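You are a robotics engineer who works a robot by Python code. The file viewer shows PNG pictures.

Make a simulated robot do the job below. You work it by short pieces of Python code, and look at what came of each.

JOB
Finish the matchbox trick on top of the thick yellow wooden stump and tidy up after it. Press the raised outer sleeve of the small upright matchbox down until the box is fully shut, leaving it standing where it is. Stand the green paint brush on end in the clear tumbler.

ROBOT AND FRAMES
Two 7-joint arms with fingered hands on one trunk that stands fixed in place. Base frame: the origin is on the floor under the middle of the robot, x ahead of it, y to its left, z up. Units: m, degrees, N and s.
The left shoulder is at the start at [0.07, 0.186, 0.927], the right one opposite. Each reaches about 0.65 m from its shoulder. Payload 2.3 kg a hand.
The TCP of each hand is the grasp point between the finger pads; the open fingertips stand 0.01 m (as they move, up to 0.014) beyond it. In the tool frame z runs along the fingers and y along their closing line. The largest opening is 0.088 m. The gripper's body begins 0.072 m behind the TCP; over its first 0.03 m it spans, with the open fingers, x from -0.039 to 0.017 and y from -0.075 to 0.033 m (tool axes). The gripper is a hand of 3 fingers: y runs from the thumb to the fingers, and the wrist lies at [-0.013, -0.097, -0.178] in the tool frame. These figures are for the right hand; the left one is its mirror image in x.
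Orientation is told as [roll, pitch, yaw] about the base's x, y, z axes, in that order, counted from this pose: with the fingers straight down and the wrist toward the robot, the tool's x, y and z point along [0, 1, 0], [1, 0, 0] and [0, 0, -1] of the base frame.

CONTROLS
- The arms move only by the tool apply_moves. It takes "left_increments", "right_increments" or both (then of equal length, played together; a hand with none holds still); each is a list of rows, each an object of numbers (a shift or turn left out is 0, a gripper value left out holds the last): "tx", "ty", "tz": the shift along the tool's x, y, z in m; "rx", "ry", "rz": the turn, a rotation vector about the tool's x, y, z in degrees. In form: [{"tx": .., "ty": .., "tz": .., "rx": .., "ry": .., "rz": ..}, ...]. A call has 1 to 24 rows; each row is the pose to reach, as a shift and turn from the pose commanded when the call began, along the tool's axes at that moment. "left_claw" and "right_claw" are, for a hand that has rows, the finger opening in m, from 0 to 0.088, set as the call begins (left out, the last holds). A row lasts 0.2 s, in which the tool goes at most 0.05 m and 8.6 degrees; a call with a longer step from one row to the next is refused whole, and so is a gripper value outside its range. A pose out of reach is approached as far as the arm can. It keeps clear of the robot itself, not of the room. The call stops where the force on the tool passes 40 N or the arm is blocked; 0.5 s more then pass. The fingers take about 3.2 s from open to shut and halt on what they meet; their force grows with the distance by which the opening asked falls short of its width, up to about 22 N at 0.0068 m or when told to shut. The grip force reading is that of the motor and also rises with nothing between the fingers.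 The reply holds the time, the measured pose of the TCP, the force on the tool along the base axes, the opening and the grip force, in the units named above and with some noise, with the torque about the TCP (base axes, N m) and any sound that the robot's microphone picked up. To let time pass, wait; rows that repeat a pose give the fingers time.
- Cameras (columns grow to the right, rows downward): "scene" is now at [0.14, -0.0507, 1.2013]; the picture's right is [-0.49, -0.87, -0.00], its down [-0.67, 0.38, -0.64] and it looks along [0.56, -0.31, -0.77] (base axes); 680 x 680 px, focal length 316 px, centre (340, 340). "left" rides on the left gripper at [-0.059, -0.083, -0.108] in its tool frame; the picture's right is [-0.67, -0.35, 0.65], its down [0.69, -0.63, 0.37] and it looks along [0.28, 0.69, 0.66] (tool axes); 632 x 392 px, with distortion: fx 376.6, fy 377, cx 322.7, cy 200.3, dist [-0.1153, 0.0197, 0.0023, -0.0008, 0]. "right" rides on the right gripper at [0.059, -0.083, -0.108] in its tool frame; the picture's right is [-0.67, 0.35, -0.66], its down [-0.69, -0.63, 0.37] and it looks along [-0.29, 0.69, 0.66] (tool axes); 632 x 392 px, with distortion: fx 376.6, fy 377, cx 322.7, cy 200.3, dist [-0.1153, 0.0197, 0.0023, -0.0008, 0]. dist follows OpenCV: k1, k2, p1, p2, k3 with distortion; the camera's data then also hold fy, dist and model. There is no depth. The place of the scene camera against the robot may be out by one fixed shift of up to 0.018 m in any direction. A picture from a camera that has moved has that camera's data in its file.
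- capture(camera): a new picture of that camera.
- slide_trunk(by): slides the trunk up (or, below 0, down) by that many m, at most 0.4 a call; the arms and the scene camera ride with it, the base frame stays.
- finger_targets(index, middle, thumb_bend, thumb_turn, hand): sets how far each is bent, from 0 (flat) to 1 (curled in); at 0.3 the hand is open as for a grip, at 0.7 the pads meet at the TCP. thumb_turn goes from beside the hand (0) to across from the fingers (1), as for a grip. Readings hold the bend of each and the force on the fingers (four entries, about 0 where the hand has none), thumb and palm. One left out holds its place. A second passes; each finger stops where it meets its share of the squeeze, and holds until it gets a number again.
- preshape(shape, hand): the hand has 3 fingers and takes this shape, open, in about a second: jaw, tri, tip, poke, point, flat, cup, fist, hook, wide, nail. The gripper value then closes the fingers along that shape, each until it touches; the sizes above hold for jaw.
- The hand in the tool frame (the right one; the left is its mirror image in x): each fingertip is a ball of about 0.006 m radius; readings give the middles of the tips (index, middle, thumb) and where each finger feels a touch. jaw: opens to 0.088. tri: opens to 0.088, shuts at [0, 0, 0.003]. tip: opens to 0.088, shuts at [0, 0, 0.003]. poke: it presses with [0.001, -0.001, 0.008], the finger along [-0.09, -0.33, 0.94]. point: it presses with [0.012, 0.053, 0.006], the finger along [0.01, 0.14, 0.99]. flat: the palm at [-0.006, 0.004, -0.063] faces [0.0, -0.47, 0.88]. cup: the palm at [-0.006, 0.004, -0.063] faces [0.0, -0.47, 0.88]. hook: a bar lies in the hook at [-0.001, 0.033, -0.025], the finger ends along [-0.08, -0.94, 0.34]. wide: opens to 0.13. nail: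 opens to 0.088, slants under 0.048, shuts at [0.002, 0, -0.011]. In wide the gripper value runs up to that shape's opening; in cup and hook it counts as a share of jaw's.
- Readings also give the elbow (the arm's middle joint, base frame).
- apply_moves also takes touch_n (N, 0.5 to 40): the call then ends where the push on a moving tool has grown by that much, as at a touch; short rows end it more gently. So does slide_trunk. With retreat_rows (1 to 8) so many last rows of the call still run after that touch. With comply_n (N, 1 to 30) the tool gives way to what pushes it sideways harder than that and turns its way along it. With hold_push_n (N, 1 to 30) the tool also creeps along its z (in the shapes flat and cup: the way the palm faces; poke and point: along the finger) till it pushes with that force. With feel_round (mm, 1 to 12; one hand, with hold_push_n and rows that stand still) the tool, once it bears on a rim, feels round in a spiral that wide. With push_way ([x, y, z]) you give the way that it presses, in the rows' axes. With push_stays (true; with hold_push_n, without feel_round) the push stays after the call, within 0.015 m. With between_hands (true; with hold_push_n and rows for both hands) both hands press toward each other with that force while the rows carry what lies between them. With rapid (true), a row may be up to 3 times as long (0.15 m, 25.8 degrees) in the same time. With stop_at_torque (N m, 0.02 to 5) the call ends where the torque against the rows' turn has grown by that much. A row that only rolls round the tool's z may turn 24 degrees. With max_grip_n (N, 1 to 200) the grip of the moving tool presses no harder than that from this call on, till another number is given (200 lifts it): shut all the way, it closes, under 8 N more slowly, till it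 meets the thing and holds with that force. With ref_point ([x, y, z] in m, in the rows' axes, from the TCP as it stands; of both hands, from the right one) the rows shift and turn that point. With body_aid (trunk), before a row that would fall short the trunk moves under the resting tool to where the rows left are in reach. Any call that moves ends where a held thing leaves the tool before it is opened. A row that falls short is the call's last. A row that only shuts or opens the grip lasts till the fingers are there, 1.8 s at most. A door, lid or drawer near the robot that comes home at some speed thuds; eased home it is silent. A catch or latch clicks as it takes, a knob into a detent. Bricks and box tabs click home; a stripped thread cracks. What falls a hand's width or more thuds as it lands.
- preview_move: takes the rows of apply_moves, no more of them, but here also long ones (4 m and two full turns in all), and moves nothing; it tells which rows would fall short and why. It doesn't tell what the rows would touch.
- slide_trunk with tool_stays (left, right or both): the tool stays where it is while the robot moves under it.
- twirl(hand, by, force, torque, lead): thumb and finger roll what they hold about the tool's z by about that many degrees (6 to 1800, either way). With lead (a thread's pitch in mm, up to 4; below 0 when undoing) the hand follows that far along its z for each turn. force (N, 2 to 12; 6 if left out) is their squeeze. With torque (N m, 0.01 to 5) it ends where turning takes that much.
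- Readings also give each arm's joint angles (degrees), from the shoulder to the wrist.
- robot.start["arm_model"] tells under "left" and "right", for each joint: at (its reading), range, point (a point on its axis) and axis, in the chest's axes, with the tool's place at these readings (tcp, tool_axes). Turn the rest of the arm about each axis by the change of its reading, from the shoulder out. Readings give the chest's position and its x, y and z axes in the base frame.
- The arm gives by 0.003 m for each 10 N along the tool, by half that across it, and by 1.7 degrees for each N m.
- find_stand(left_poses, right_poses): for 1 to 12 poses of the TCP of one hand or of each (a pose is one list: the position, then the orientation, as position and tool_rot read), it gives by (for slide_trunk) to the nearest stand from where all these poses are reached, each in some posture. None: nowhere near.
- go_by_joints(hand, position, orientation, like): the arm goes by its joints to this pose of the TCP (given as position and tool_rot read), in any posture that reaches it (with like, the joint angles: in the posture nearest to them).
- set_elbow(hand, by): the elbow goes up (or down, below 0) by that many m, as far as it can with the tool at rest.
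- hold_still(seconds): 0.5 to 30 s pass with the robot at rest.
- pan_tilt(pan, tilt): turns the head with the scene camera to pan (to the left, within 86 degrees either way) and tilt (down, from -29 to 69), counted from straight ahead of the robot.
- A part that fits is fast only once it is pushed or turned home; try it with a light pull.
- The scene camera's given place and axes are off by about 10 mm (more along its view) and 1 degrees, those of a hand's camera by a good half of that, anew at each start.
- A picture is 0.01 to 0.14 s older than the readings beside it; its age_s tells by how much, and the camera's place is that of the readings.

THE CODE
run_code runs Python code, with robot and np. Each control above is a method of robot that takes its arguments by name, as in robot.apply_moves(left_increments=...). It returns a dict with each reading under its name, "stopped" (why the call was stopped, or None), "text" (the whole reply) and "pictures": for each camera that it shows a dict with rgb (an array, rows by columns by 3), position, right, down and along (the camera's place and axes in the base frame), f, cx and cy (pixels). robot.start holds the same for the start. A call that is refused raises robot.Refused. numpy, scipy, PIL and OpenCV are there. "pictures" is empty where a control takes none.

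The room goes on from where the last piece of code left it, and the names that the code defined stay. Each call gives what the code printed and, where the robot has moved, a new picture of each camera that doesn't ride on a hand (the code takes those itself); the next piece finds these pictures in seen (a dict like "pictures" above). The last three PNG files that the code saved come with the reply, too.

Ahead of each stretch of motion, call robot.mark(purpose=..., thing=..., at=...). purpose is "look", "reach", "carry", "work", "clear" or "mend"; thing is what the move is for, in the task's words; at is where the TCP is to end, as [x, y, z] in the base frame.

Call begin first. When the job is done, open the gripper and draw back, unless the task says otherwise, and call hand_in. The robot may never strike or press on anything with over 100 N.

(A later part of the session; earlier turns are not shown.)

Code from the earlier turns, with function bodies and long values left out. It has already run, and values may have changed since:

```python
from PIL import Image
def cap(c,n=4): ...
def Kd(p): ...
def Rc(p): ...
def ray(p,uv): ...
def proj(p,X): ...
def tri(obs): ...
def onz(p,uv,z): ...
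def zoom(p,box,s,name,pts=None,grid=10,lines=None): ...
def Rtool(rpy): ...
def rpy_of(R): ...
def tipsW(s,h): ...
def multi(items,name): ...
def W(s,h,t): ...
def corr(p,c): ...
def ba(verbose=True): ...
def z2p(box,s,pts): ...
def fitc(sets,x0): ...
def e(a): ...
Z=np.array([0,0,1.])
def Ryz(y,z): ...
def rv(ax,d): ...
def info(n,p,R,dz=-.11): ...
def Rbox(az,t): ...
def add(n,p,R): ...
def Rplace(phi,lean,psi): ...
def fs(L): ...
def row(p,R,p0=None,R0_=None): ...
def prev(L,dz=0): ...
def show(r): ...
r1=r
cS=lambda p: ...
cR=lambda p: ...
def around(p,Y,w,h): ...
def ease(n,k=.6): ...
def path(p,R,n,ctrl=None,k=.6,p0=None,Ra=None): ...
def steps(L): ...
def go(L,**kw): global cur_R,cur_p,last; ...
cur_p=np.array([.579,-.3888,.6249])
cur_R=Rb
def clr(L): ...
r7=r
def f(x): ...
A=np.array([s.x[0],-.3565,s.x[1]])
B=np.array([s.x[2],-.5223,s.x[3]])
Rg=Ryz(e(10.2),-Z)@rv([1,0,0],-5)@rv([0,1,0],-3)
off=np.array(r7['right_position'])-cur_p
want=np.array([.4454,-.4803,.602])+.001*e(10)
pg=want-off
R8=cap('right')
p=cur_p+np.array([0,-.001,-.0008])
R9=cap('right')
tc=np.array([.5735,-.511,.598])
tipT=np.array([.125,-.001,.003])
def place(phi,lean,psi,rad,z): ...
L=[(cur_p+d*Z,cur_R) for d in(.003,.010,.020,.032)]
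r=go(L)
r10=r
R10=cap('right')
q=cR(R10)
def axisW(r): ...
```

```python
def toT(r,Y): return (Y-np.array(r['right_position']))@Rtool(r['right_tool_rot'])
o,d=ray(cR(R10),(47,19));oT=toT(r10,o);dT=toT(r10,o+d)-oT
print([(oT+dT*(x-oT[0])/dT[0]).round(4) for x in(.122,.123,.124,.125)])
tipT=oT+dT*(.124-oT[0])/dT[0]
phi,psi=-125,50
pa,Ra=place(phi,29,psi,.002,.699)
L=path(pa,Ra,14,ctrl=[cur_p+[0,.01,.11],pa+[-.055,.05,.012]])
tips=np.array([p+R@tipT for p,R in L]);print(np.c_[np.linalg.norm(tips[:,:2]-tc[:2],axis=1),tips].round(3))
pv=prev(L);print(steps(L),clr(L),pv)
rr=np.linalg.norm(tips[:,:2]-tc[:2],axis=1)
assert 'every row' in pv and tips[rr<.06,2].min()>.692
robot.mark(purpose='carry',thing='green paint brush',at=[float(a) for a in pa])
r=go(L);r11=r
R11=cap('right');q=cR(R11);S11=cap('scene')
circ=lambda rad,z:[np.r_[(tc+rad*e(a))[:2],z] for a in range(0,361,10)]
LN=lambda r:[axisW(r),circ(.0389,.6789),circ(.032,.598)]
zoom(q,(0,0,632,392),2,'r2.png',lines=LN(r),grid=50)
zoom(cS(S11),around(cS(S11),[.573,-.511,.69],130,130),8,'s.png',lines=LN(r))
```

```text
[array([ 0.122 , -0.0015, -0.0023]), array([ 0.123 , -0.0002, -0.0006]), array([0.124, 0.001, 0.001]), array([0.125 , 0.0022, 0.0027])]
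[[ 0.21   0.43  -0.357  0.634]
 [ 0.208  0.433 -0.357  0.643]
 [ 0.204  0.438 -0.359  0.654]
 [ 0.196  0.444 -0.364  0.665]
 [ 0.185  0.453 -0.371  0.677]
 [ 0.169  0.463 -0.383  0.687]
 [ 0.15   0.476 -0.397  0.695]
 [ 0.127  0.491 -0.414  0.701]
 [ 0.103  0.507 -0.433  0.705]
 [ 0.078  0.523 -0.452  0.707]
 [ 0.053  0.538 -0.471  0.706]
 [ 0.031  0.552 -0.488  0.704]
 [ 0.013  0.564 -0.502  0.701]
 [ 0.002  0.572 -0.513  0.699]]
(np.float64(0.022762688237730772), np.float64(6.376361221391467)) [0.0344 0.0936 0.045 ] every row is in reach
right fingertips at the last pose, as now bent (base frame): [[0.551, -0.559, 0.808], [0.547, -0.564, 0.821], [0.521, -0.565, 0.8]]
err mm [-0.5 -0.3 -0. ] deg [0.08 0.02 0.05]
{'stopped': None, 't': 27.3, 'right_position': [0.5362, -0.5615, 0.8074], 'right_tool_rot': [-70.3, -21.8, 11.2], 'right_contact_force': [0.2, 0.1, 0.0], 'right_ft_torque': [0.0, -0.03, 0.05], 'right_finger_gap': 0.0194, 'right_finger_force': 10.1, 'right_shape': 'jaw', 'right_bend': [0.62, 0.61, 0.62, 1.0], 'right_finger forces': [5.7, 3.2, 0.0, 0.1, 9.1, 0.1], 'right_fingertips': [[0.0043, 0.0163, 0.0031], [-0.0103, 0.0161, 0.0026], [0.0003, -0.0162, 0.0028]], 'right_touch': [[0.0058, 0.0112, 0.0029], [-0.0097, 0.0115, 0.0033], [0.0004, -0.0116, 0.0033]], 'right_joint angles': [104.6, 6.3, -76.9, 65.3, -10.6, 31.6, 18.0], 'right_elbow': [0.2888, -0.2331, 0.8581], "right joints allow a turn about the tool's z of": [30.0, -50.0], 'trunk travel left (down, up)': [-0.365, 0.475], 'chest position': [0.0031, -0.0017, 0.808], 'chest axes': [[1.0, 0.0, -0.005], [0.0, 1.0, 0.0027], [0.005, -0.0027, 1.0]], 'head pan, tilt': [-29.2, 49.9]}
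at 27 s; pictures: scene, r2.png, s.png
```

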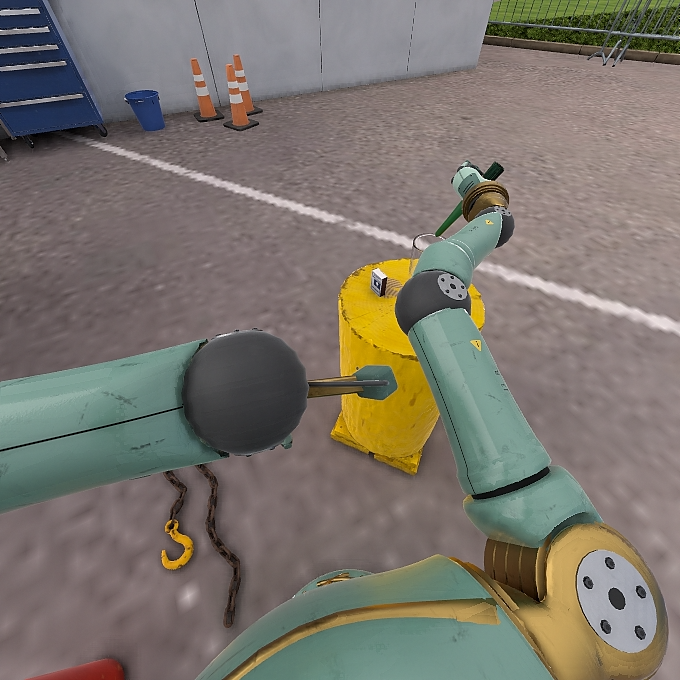

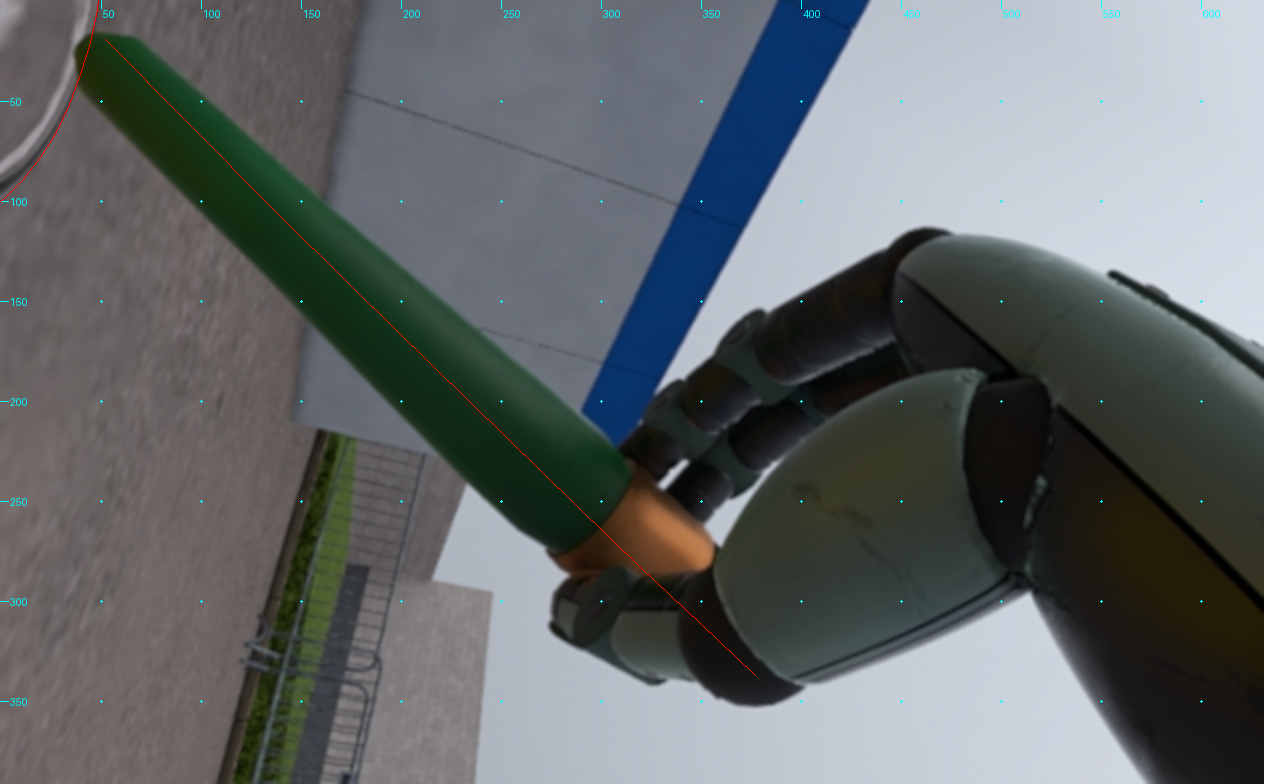

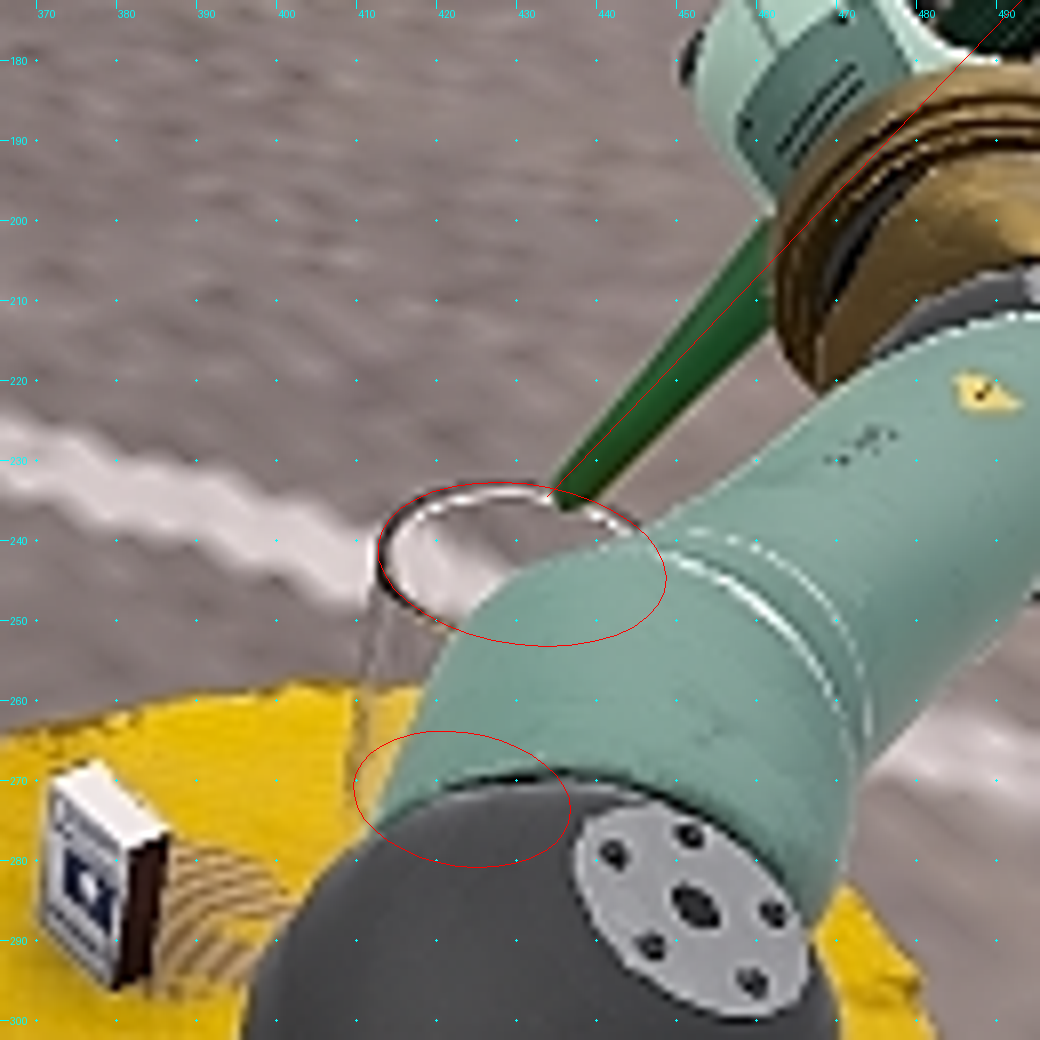

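```python
Y,er=tri([(cS(S11),(435.8,235.9)),(cR(R11),(41,19.5))]);print(Y,er,toT(r11,Y))
o,d=ray(cR(R11),(41,19.5));oT=toT(r11,o);dT=toT(r11,o+d)-oT
print([(oT+dT*(x-oT[0])/dT[0]).round(4) for x in(.122,.123,.124,.125,.126)])
tn=oT+dT*(.1248-oT[0])/dT[0];print(tn,proj(cS(S11),W(r11,'right',tn)))
assert np.linalg.norm(tn-tipT)<.006
tipT=tn
pe,Re=place(phi,29,psi,-.0215,.610)
L=path(pe,Re,9);pv=prev(L+[(pe-.018*Z,Re)]);print(pv,clr(L+[(pe-.016*Z,Re)]))
assert 'every row' in pv
robot.mark(purpose='carry',thing='green paint brush',at=[float(a) for a in pe-.012*Z])
r=go(L,touch_n=3);r12=r
R12=cap('right');q=cR(R12);S12=cap('scene');print(W(r,'right',tipT))
zoom(q,(0,0,632,392),2,'r2.png',lines=LN(r),grid=50)
zoom(cS(S12),around(cS(S12),[.573,-.511,.66],130,130),8,'s.png',lines=LN(r))
```

```text
[ 0.5638437  -0.51058357  0.70028824] [np.float64(0.0007165581695066115), np.float64(0.0007165581695067008)] [ 0.12159652 -0.00541743 -0.00381081]
[array([ 0.122 , -0.006 , -0.0044]), array([ 0.123 , -0.0048, -0.0027]), array([ 0.124 , -0.0036, -0.0011]), array([ 0.125 , -0.0024,  0.0005]), array([ 0.126 , -0.0013,  0.0022])]
[ 0.1248     -0.00266994  0.00020015] [[434.58617409 236.1896945 ]]
every row is in reach
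right fingertips at the last pose, as now bent (base frame): [[0.568, -0.54, 0.703], [0.564, -0.545, 0.716], [0.538, -0.547, 0.695]] [0.0208 0.0993 0.0506]
err mm [-0.8  0.9  0.4] deg [0.08 0.02 0.05]
{'stopped': None, 't': 32.1, 'right_position': [0.5527, -0.5414, 0.7206], 'right_tool_rot': [-70.3, -21.8, 11.2], 'right_contact_force': [0.5, 0.3, 0.4], 'right_ft_torque': [-0.02, 0.0, -0.03], 'right_finger_gap': 0.0195, 'right_finger_force': 9.8, 'right_shape': 'jaw', 'right_bend': [0.62, 0.61, 0.62, 1.0], 'right_finger forces': [6.2, 3.0, 0.1, 0.0, 9.2, 0.0], 'right_fingertips': [[0.0043, 0.0163, 0.0031], [-0.0103, 0.0161, 0.0026], [0.0003, -0.0162, 0.0028]], 'right_touch': [[0.0046, 0.0121, 0.0035], [-0.0101, 0.0126, 0.003], [0.0, -0.0122, 0.0031]], 'right_joint angles': [88.1, 3.4, -78.3, 62.9, 13.6, 30.1, 8.7], 'right_elbow': [0.2975, -0.2214, 0.7927], "right joints allow a turn about the tool's z of": [10.0, -60.0], 'trunk travel left (down, up)': [-0.365, 0.475], 'chest position': [0.0043, -0.0016, 0.8067], 'chest axes': [[1.0, 0.0, -0.0052], [0.0, 1.0, 0.0025], [0.0052, -0.0025, 1.0]], 'head pan, tilt': [-29.2, 49.9]}
[ 0.58496111 -0.49231797  0.6104529 ]
at 32 s; pictures: scene, r2.png, s.png
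```

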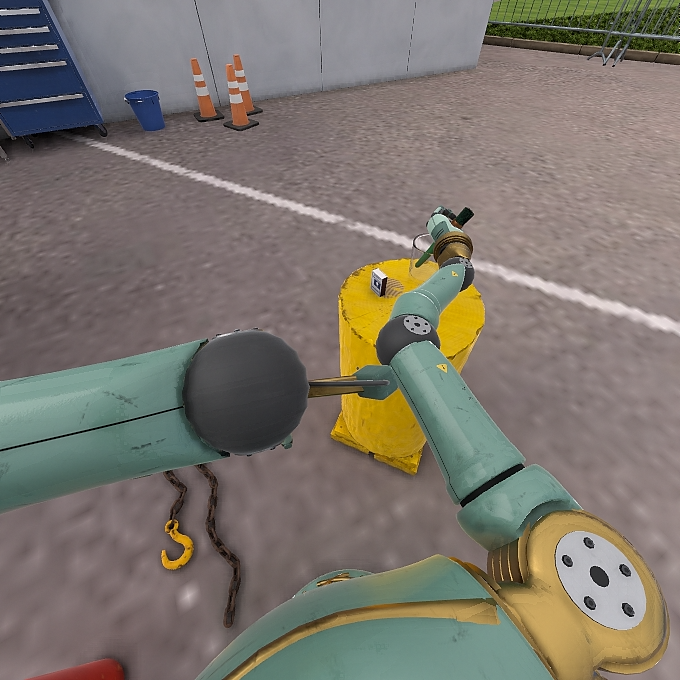

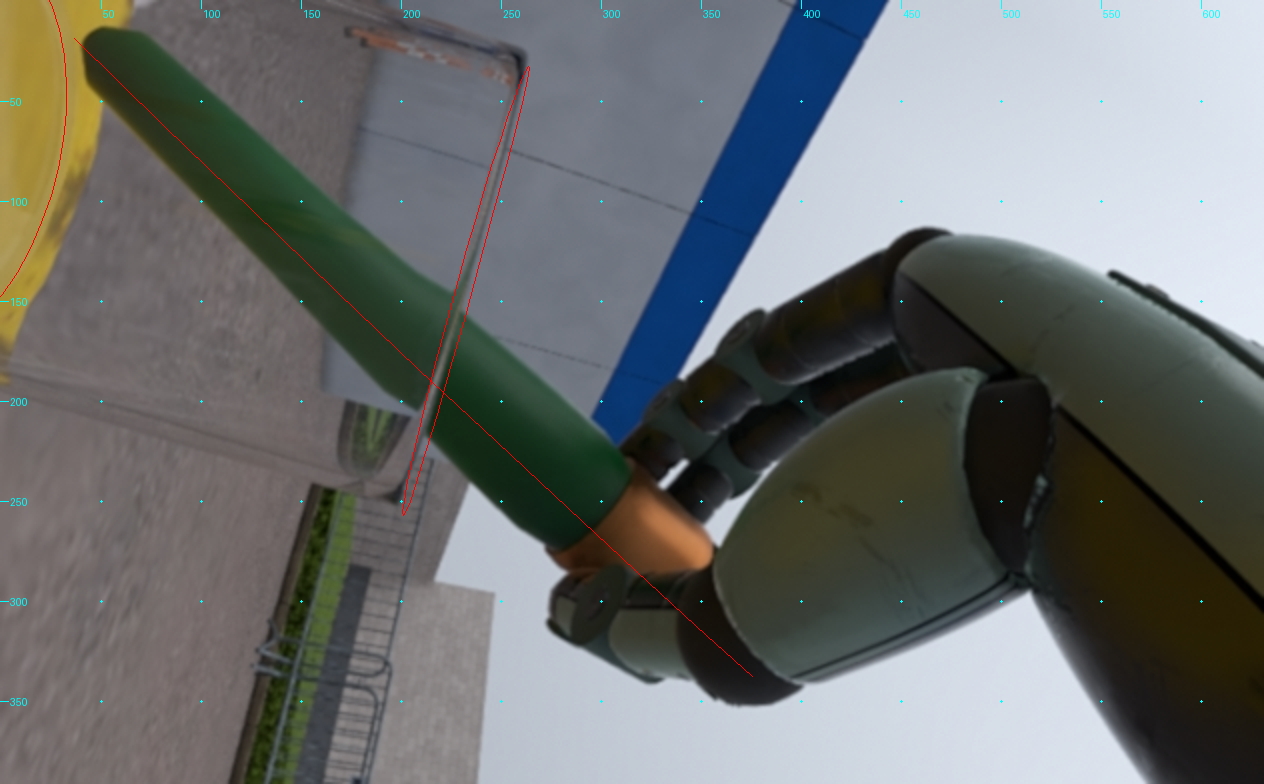

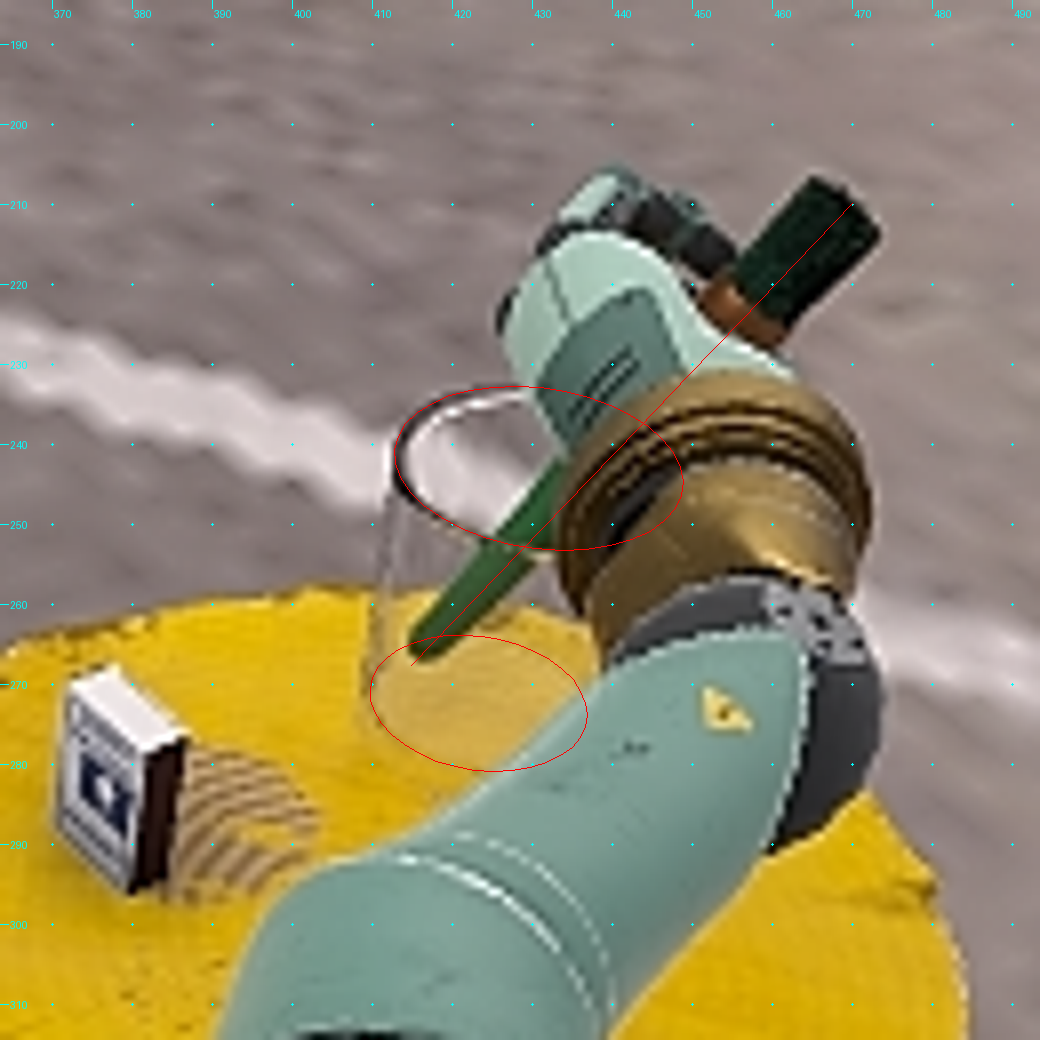

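```python
L=[(cur_p-d*Z-e(phi)*d*.1,cur_R) for d in(.003,.006,.008,.010,.012,.0135,.015)]
robot.mark(purpose='carry',thing='green paint brush',at=[float(a) for a in L[-1][0]])
r=go(L,touch_n=1.5);r13=r
R13=cap('right');q=cR(R13);S13=cap('scene');print(W(r,'right',tipT))
zoom(q,(0,0,632,392),2,'r2.png',lines=LN(r),grid=50)
zoom(cS(S13),around(cS(S13),[.573,-.511,.66],130,130),8,'s.png',lines=LN(r))
```

```text
err mm [-2.4  0.8  3.7] deg [0.08 0.02 0.05]
{'stopped': "stopped in row 7 (right hand): the force on the tool changed by as much as was asked; the commanded pose now lies on the row's line, as far along as the tool got", 't': 34.0, 'right_position': [0.552, -0.5403, 0.7089], 'right_tool_rot': [-70.3, -21.8, 11.2], 'right_contact_force': [-0.3, -0.4, 1.2], 'right_ft_torque': [0.05, -0.04, 0.01], 'right_finger_gap': 0.0195, 'right_finger_force': 10.3, 'right_shape': 'jaw', 'right_bend': [0.61, 0.61, 0.62, 1.0], 'right_finger forces': [5.6, 3.7, 0.0, 0.0, 9.2, 0.0], 'right_fingertips': [[0.0057, 0.016, 0.0033], [-0.009, 0.0159, 0.0023], [0.0003, -0.0162, 0.0028]], 'right_touch': [[0.0059, 0.0115, 0.0024], [-0.0085, 0.0121, 0.0029], [0.0001, -0.0119, 0.003]], 'right_joint angles': [85.6, 3.6, -78.6, 61.6, 17.4, 29.6, 7.1], 'right_elbow': [0.2977, -0.2226, 0.7846], "right joints allow a turn about the tool's z of": [10.0, -60.0], 'trunk travel left (down, up)': [-0.365, 0.475], 'chest position': [0.0039, -0.0014, 0.8067], 'chest axes': [[1.0, -0.0001, -0.0046], [0.0001, 1.0, 0.0024], [0.0046, -0.0024, 1.0]], 'head pan, tilt': [-29.2, 49.9], 'stopped in row 7 (right hand)': "the force on the tool changed by as much as was asked; the commanded pose now lies on the row's line, as far along as the tool got"}
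[ 0.58426111 -0.49121797  0.5987529 ]
at 34 s; pictures: scene, r2.png, s.png
```

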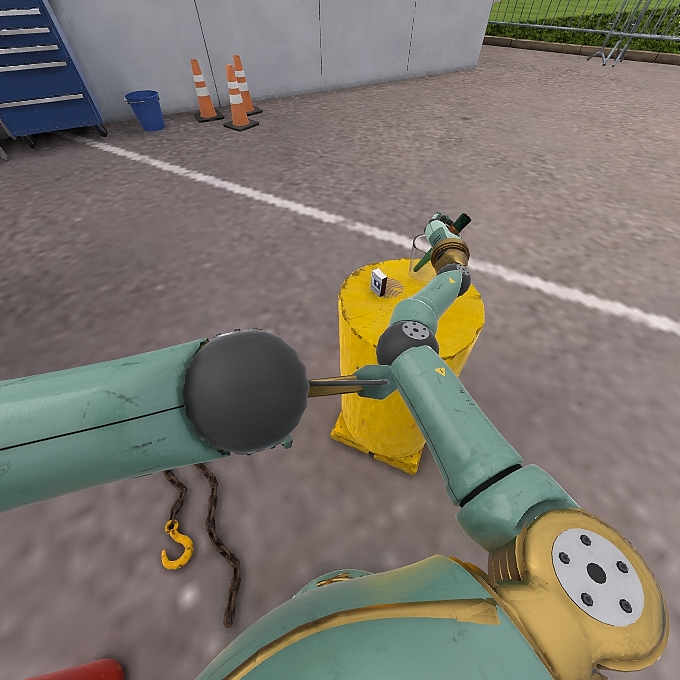

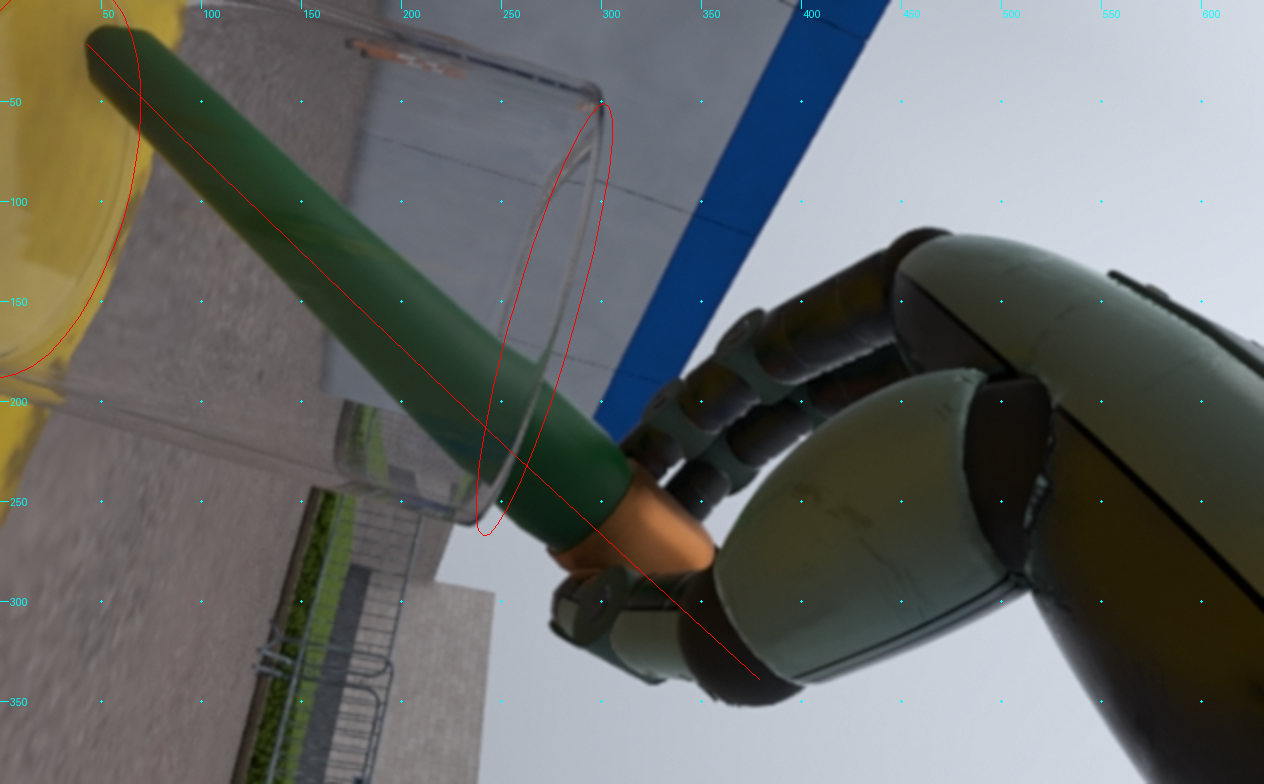

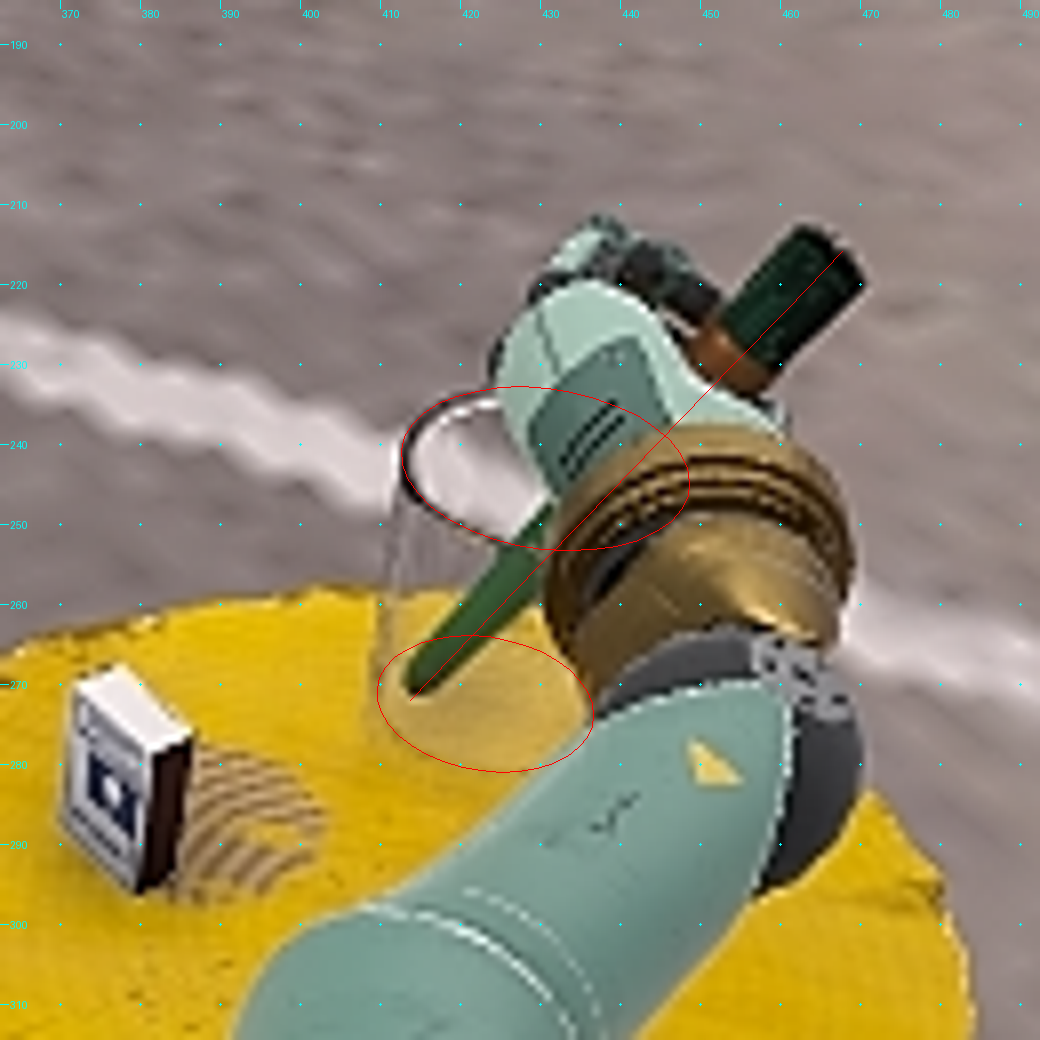

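```python
robot.mark(purpose='clear',thing='green paint brush',at=[float(a) for a in cur_p])
r=go([(cur_p,cur_R)],right_claw=0.056)
R14=cap('right');q=cR(R14);S14=cap('scene')
zoom(q,(0,0,632,392),2,'r2.png',lines=LN(r),grid=50)
zoom(cS(S14),around(cS(S14),[.573,-.511,.66],130,130),8,'s.png',lines=LN(r))
print(cur_R.round(2))
```

```text
err mm [ 0.3  0.2 -0.3] deg [0. 0. 0.]
{'stopped': None, 't': 35.4, 'right_position': [0.5523, -0.5401, 0.7086], 'right_tool_rot': [-70.3, -21.8, 11.2], 'right_contact_force': [0.1, 0.1, 1.0], 'right_mean force': [-0.34, -0.11, 0.4], 'right_ft_torque': [-0.01, 0.03, 0.01], 'right_finger_gap': 0.0565, 'right_finger_force': 0.1, 'right_shape': 'jaw', 'right_bend': [0.45, 0.45, 0.44, 1.0], 'right_finger forces': [0.0, 0.0, 0.0, 0.0, 0.0, 0.0], 'right_fingertips': [[0.0047, 0.0339, 0.0031], [-0.0087, 0.0332, 0.0032], [0.0001, -0.0339, 0.0037]], 'right_joint angles': [85.6, 3.5, -78.6, 61.8, 17.3, 29.7, 7.2], 'right_elbow': [0.2992, -0.2227, 0.7861], "right joints allow a turn about the tool's z of": [10.0, -60.0], 'trunk travel left (down, up)': [-0.365, 0.475], 'chest position': [0.0042, -0.0015, 0.8067], 'chest axes': [[1.0, 0.0001, -0.0051], [0.0, 1.0, 0.0025], [0.0051, -0.0025, 1.0]], 'head pan, tilt': [-29.2, 49.9]}
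[[ 0.28  0.91  0.31]
 [ 0.4   0.18 -0.9 ]
 [-0.87  0.37 -0.31]]
at 35 s; pictures: scene, r2.png, s.png
```

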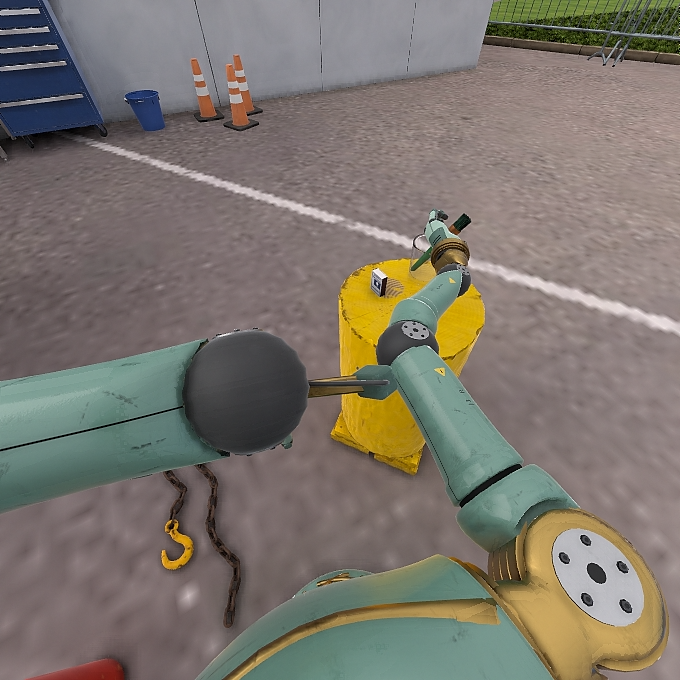

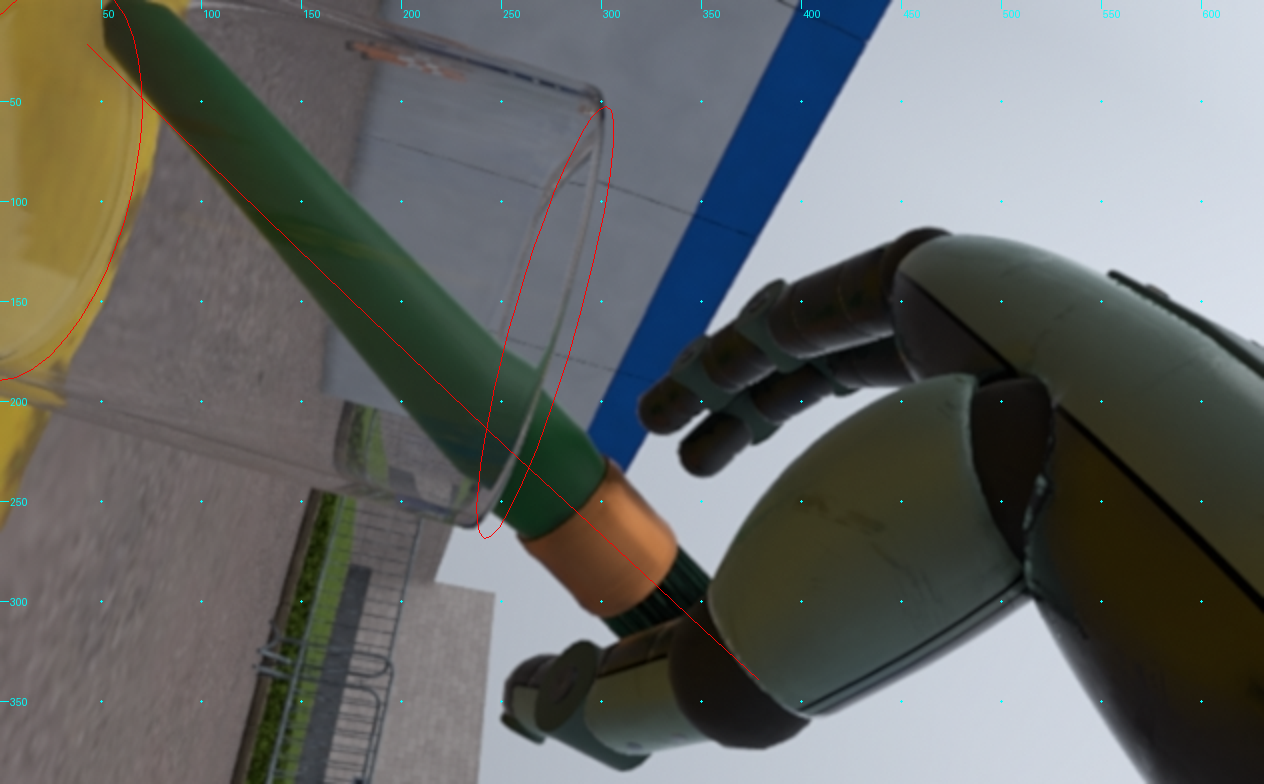

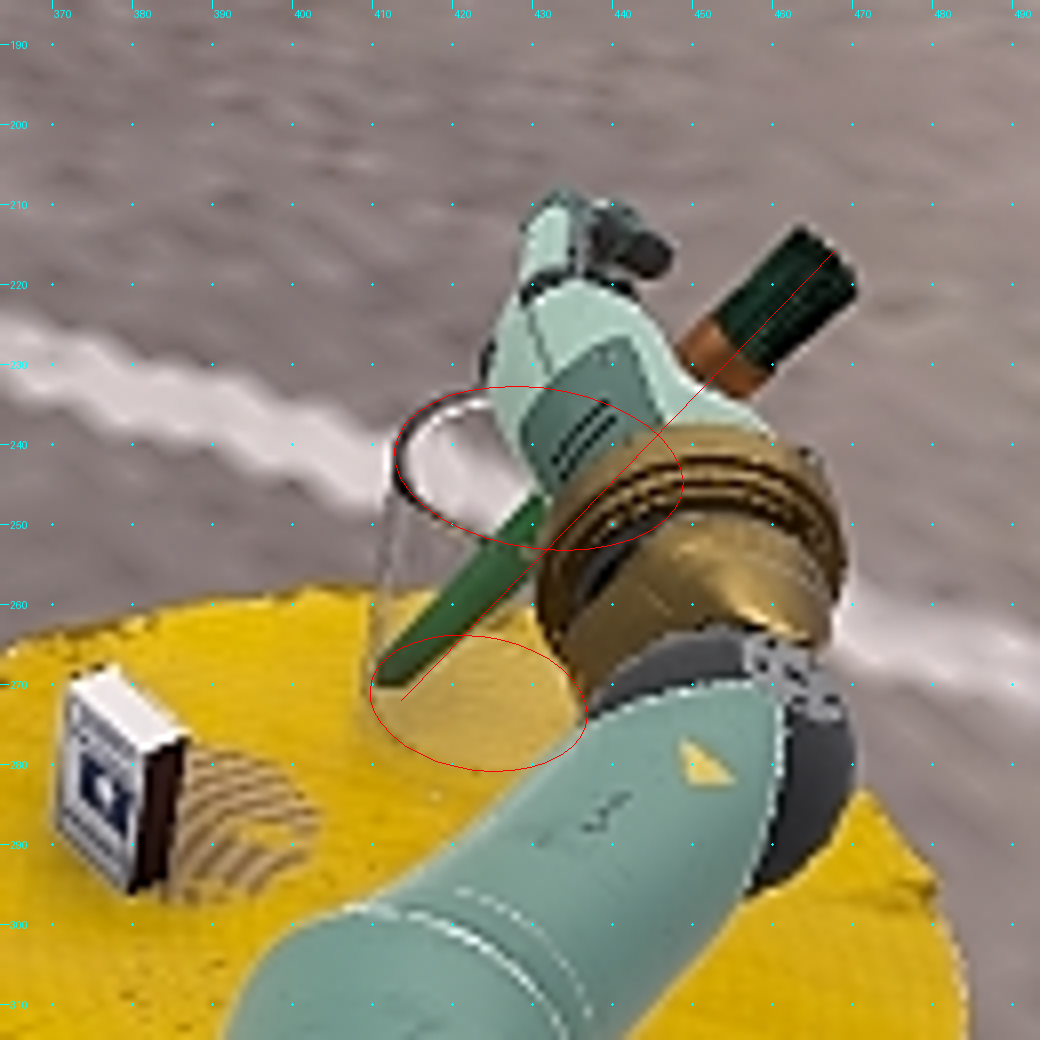

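```python
end=np.array([.425,-.475,.785])
L=path(end,cur_R,9,ctrl=[cur_p-.075*cur_R[:,2]-.02*cur_R[:,0]])
ax=W(r13,'right',np.linspace([.125,0,0],[-.045,0,.004],30))
dm=[min(np.linalg.norm((p+np.array([[.005,.034,.003],[-.009,.034,.003],[0,-.034,.003]])@R.T)[:,None]-ax,axis=2).ravel())-.018 for p,R in L]
pv=prev(L);print(np.round(dm,3),clr(L),steps(L),pv)
assert 'every row' in pv and min(dm)>.01
robot.mark(purpose='clear',thing='green paint brush',at=[float(a) for a in end])
r=go(L,right_claw=0.07)
R15=cap('right');q=cR(R15);S15=cap('scene')
zoom(q,(0,0,632,392),2,'r2.png',lines=LN(r)[1:],grid=0)
zoom(cS(S15),around(cS(S15),[.573,-.48,.66],130,130),8,'s.png',lines=LN(r)[1:],grid=0)
```

```text
[0.017 0.022 0.032 0.045 0.06  0.075 0.09  0.104 0.114] [0.0205 0.1021 0.0608] (np.float64(0.023936665544744697), np.float64(1.2146731465414767e-14)) every row is in reach
right fingertips at the last pose, as now bent (base frame): [[0.459, -0.469, 0.791], [0.454, -0.475, 0.803], [0.395, -0.484, 0.77]]
err mm [-0.3 -0.5 -1.5] deg [ 0. -0. -0.]
{'stopped': None, 't': 38.1, 'right_position': [0.4247, -0.4755, 0.7835], 'right_tool_rot': [-70.3, -21.8, 11.2], 'right_contact_force': [-0.4, 0.5, 0.6], 'right_ft_torque': [0.04, 0.02, -0.02], 'right_finger_gap': 0.0708, 'right_finger_force': 0.1, 'right_shape': 'jaw', 'right_bend': [0.39, 0.38, 0.37, 0.99], 'right_finger forces': [0.0, 0.0, 0.0, 0.0, 0.1, 0.0], 'right_fingertips': [[0.005, 0.0401, 0.0028], [-0.0085, 0.041, 0.0033], [0.0002, -0.0409, 0.0018]], 'right_joint angles': [104.2, -20.0, -78.8, 121.7, -3.4, 62.3, 16.1], 'right_elbow': [0.288, -0.1299, 0.8592], "right joints allow a turn about the tool's z of": [10.0, -260.0], 'trunk travel left (down, up)': [-0.365, 0.475], 'chest position': [0.0055, -0.0014, 0.8086], 'chest axes':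 [[1.0, 0.0, -0.0045], [0.0, 1.0, 0.0018], [0.0045, -0.0018, 1.0]], 'head pan, tilt': [-29.2, 49.9]}
at 38 s; pictures: scene, r2.png, s.png
```

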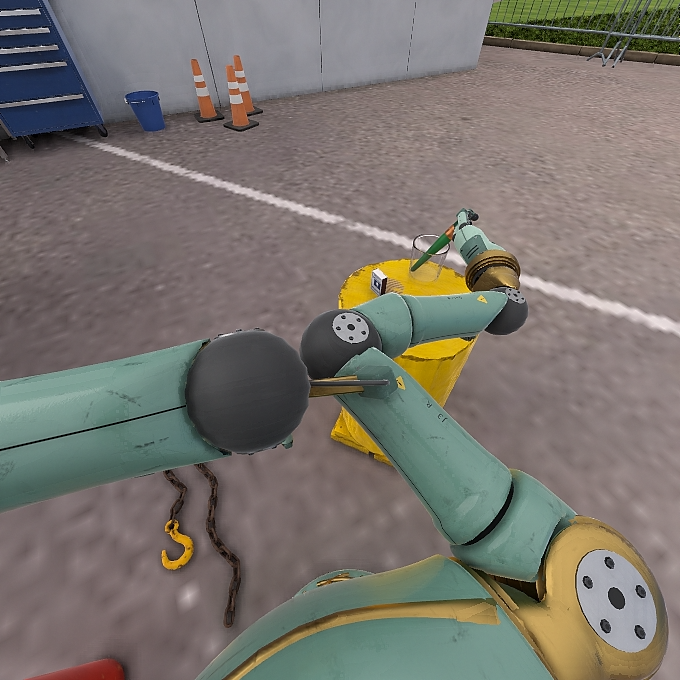

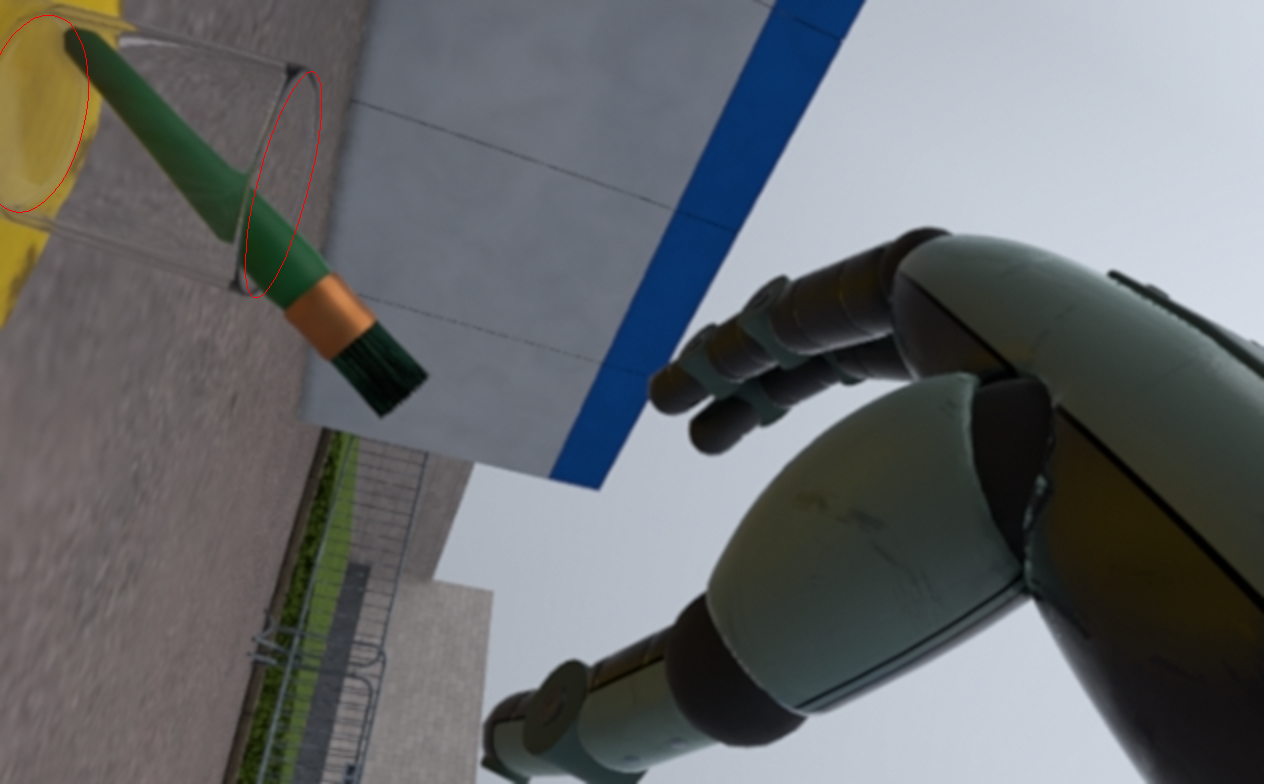

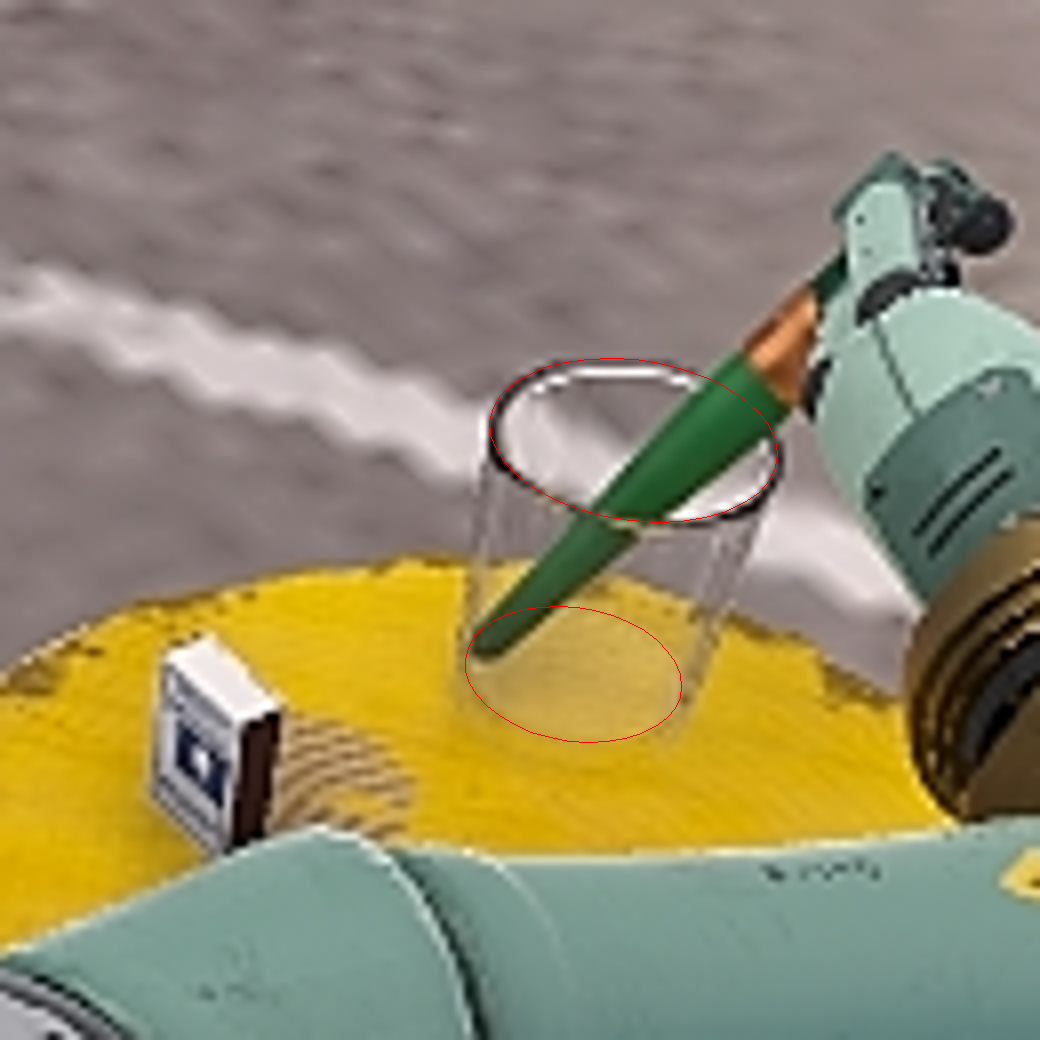

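```python
for k in['left_position','left_tool_rot','left_contact_force','left_ft_torque','left_joint angles']: print(k,r1[k],r13[k],r[k])
zoom(S15,(270,290,450,440),6,'s.png',grid=0)
Image.fromarray(cap('left',1)['rgb']).save('l.png')
```

```text
left_position [0.3229, -0.0593, 0.7736] [0.3233, -0.0582, 0.7726] [0.3233, -0.0582, 0.7727]
left_tool_rot [0.1, 0.1, -0.1] [0.1, 0.1, -0.1] [0.1, 0.1, -0.1]
left_contact_force [0.9, -0.2, 0.3] [1.0, 0.7, -0.4] [-0.7, -0.5, 0.5]
left_ft_torque [-0.02, -0.01, 0.0] [0.01, -0.03, -0.03] [0.02, -0.02, -0.04]
left_joint angles [133.8, 1.1, 89.8, 102.2, 96.5, 88.5, -79.0] [133.9, 1.0, 89.9, 102.2, 96.6, 88.6, -78.9] [133.8, 0.9, 89.8, 102.2, 96.5, 88.5, -78.8]
at 38 s; pictures: s.png, l.png
```

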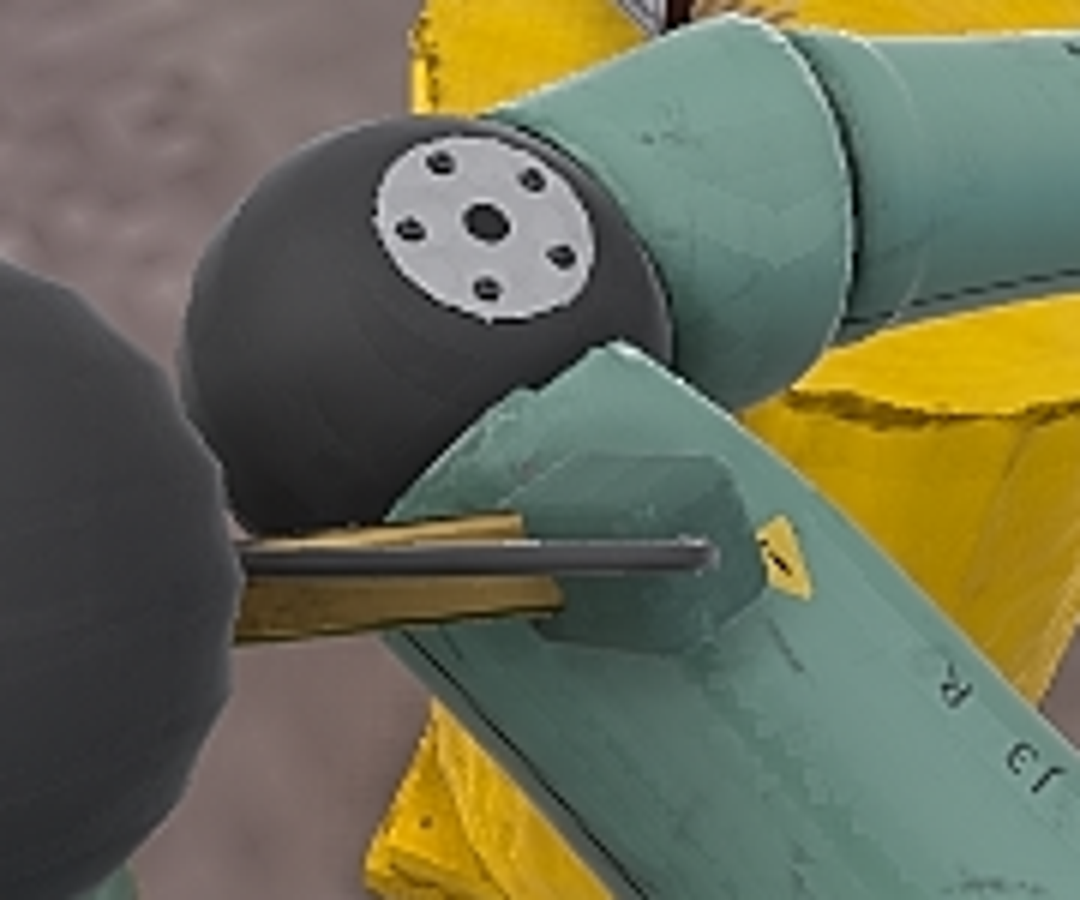

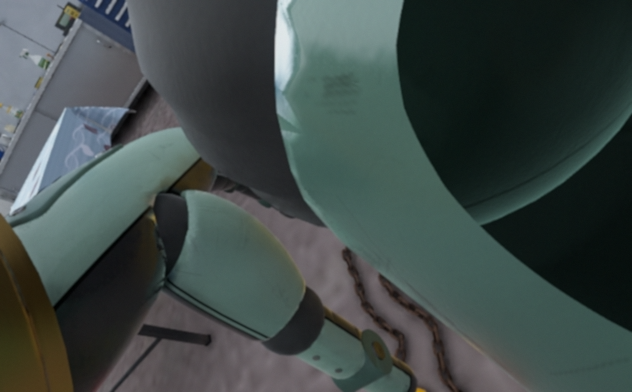

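Request:
hand_in()

```text
Handed in.
```

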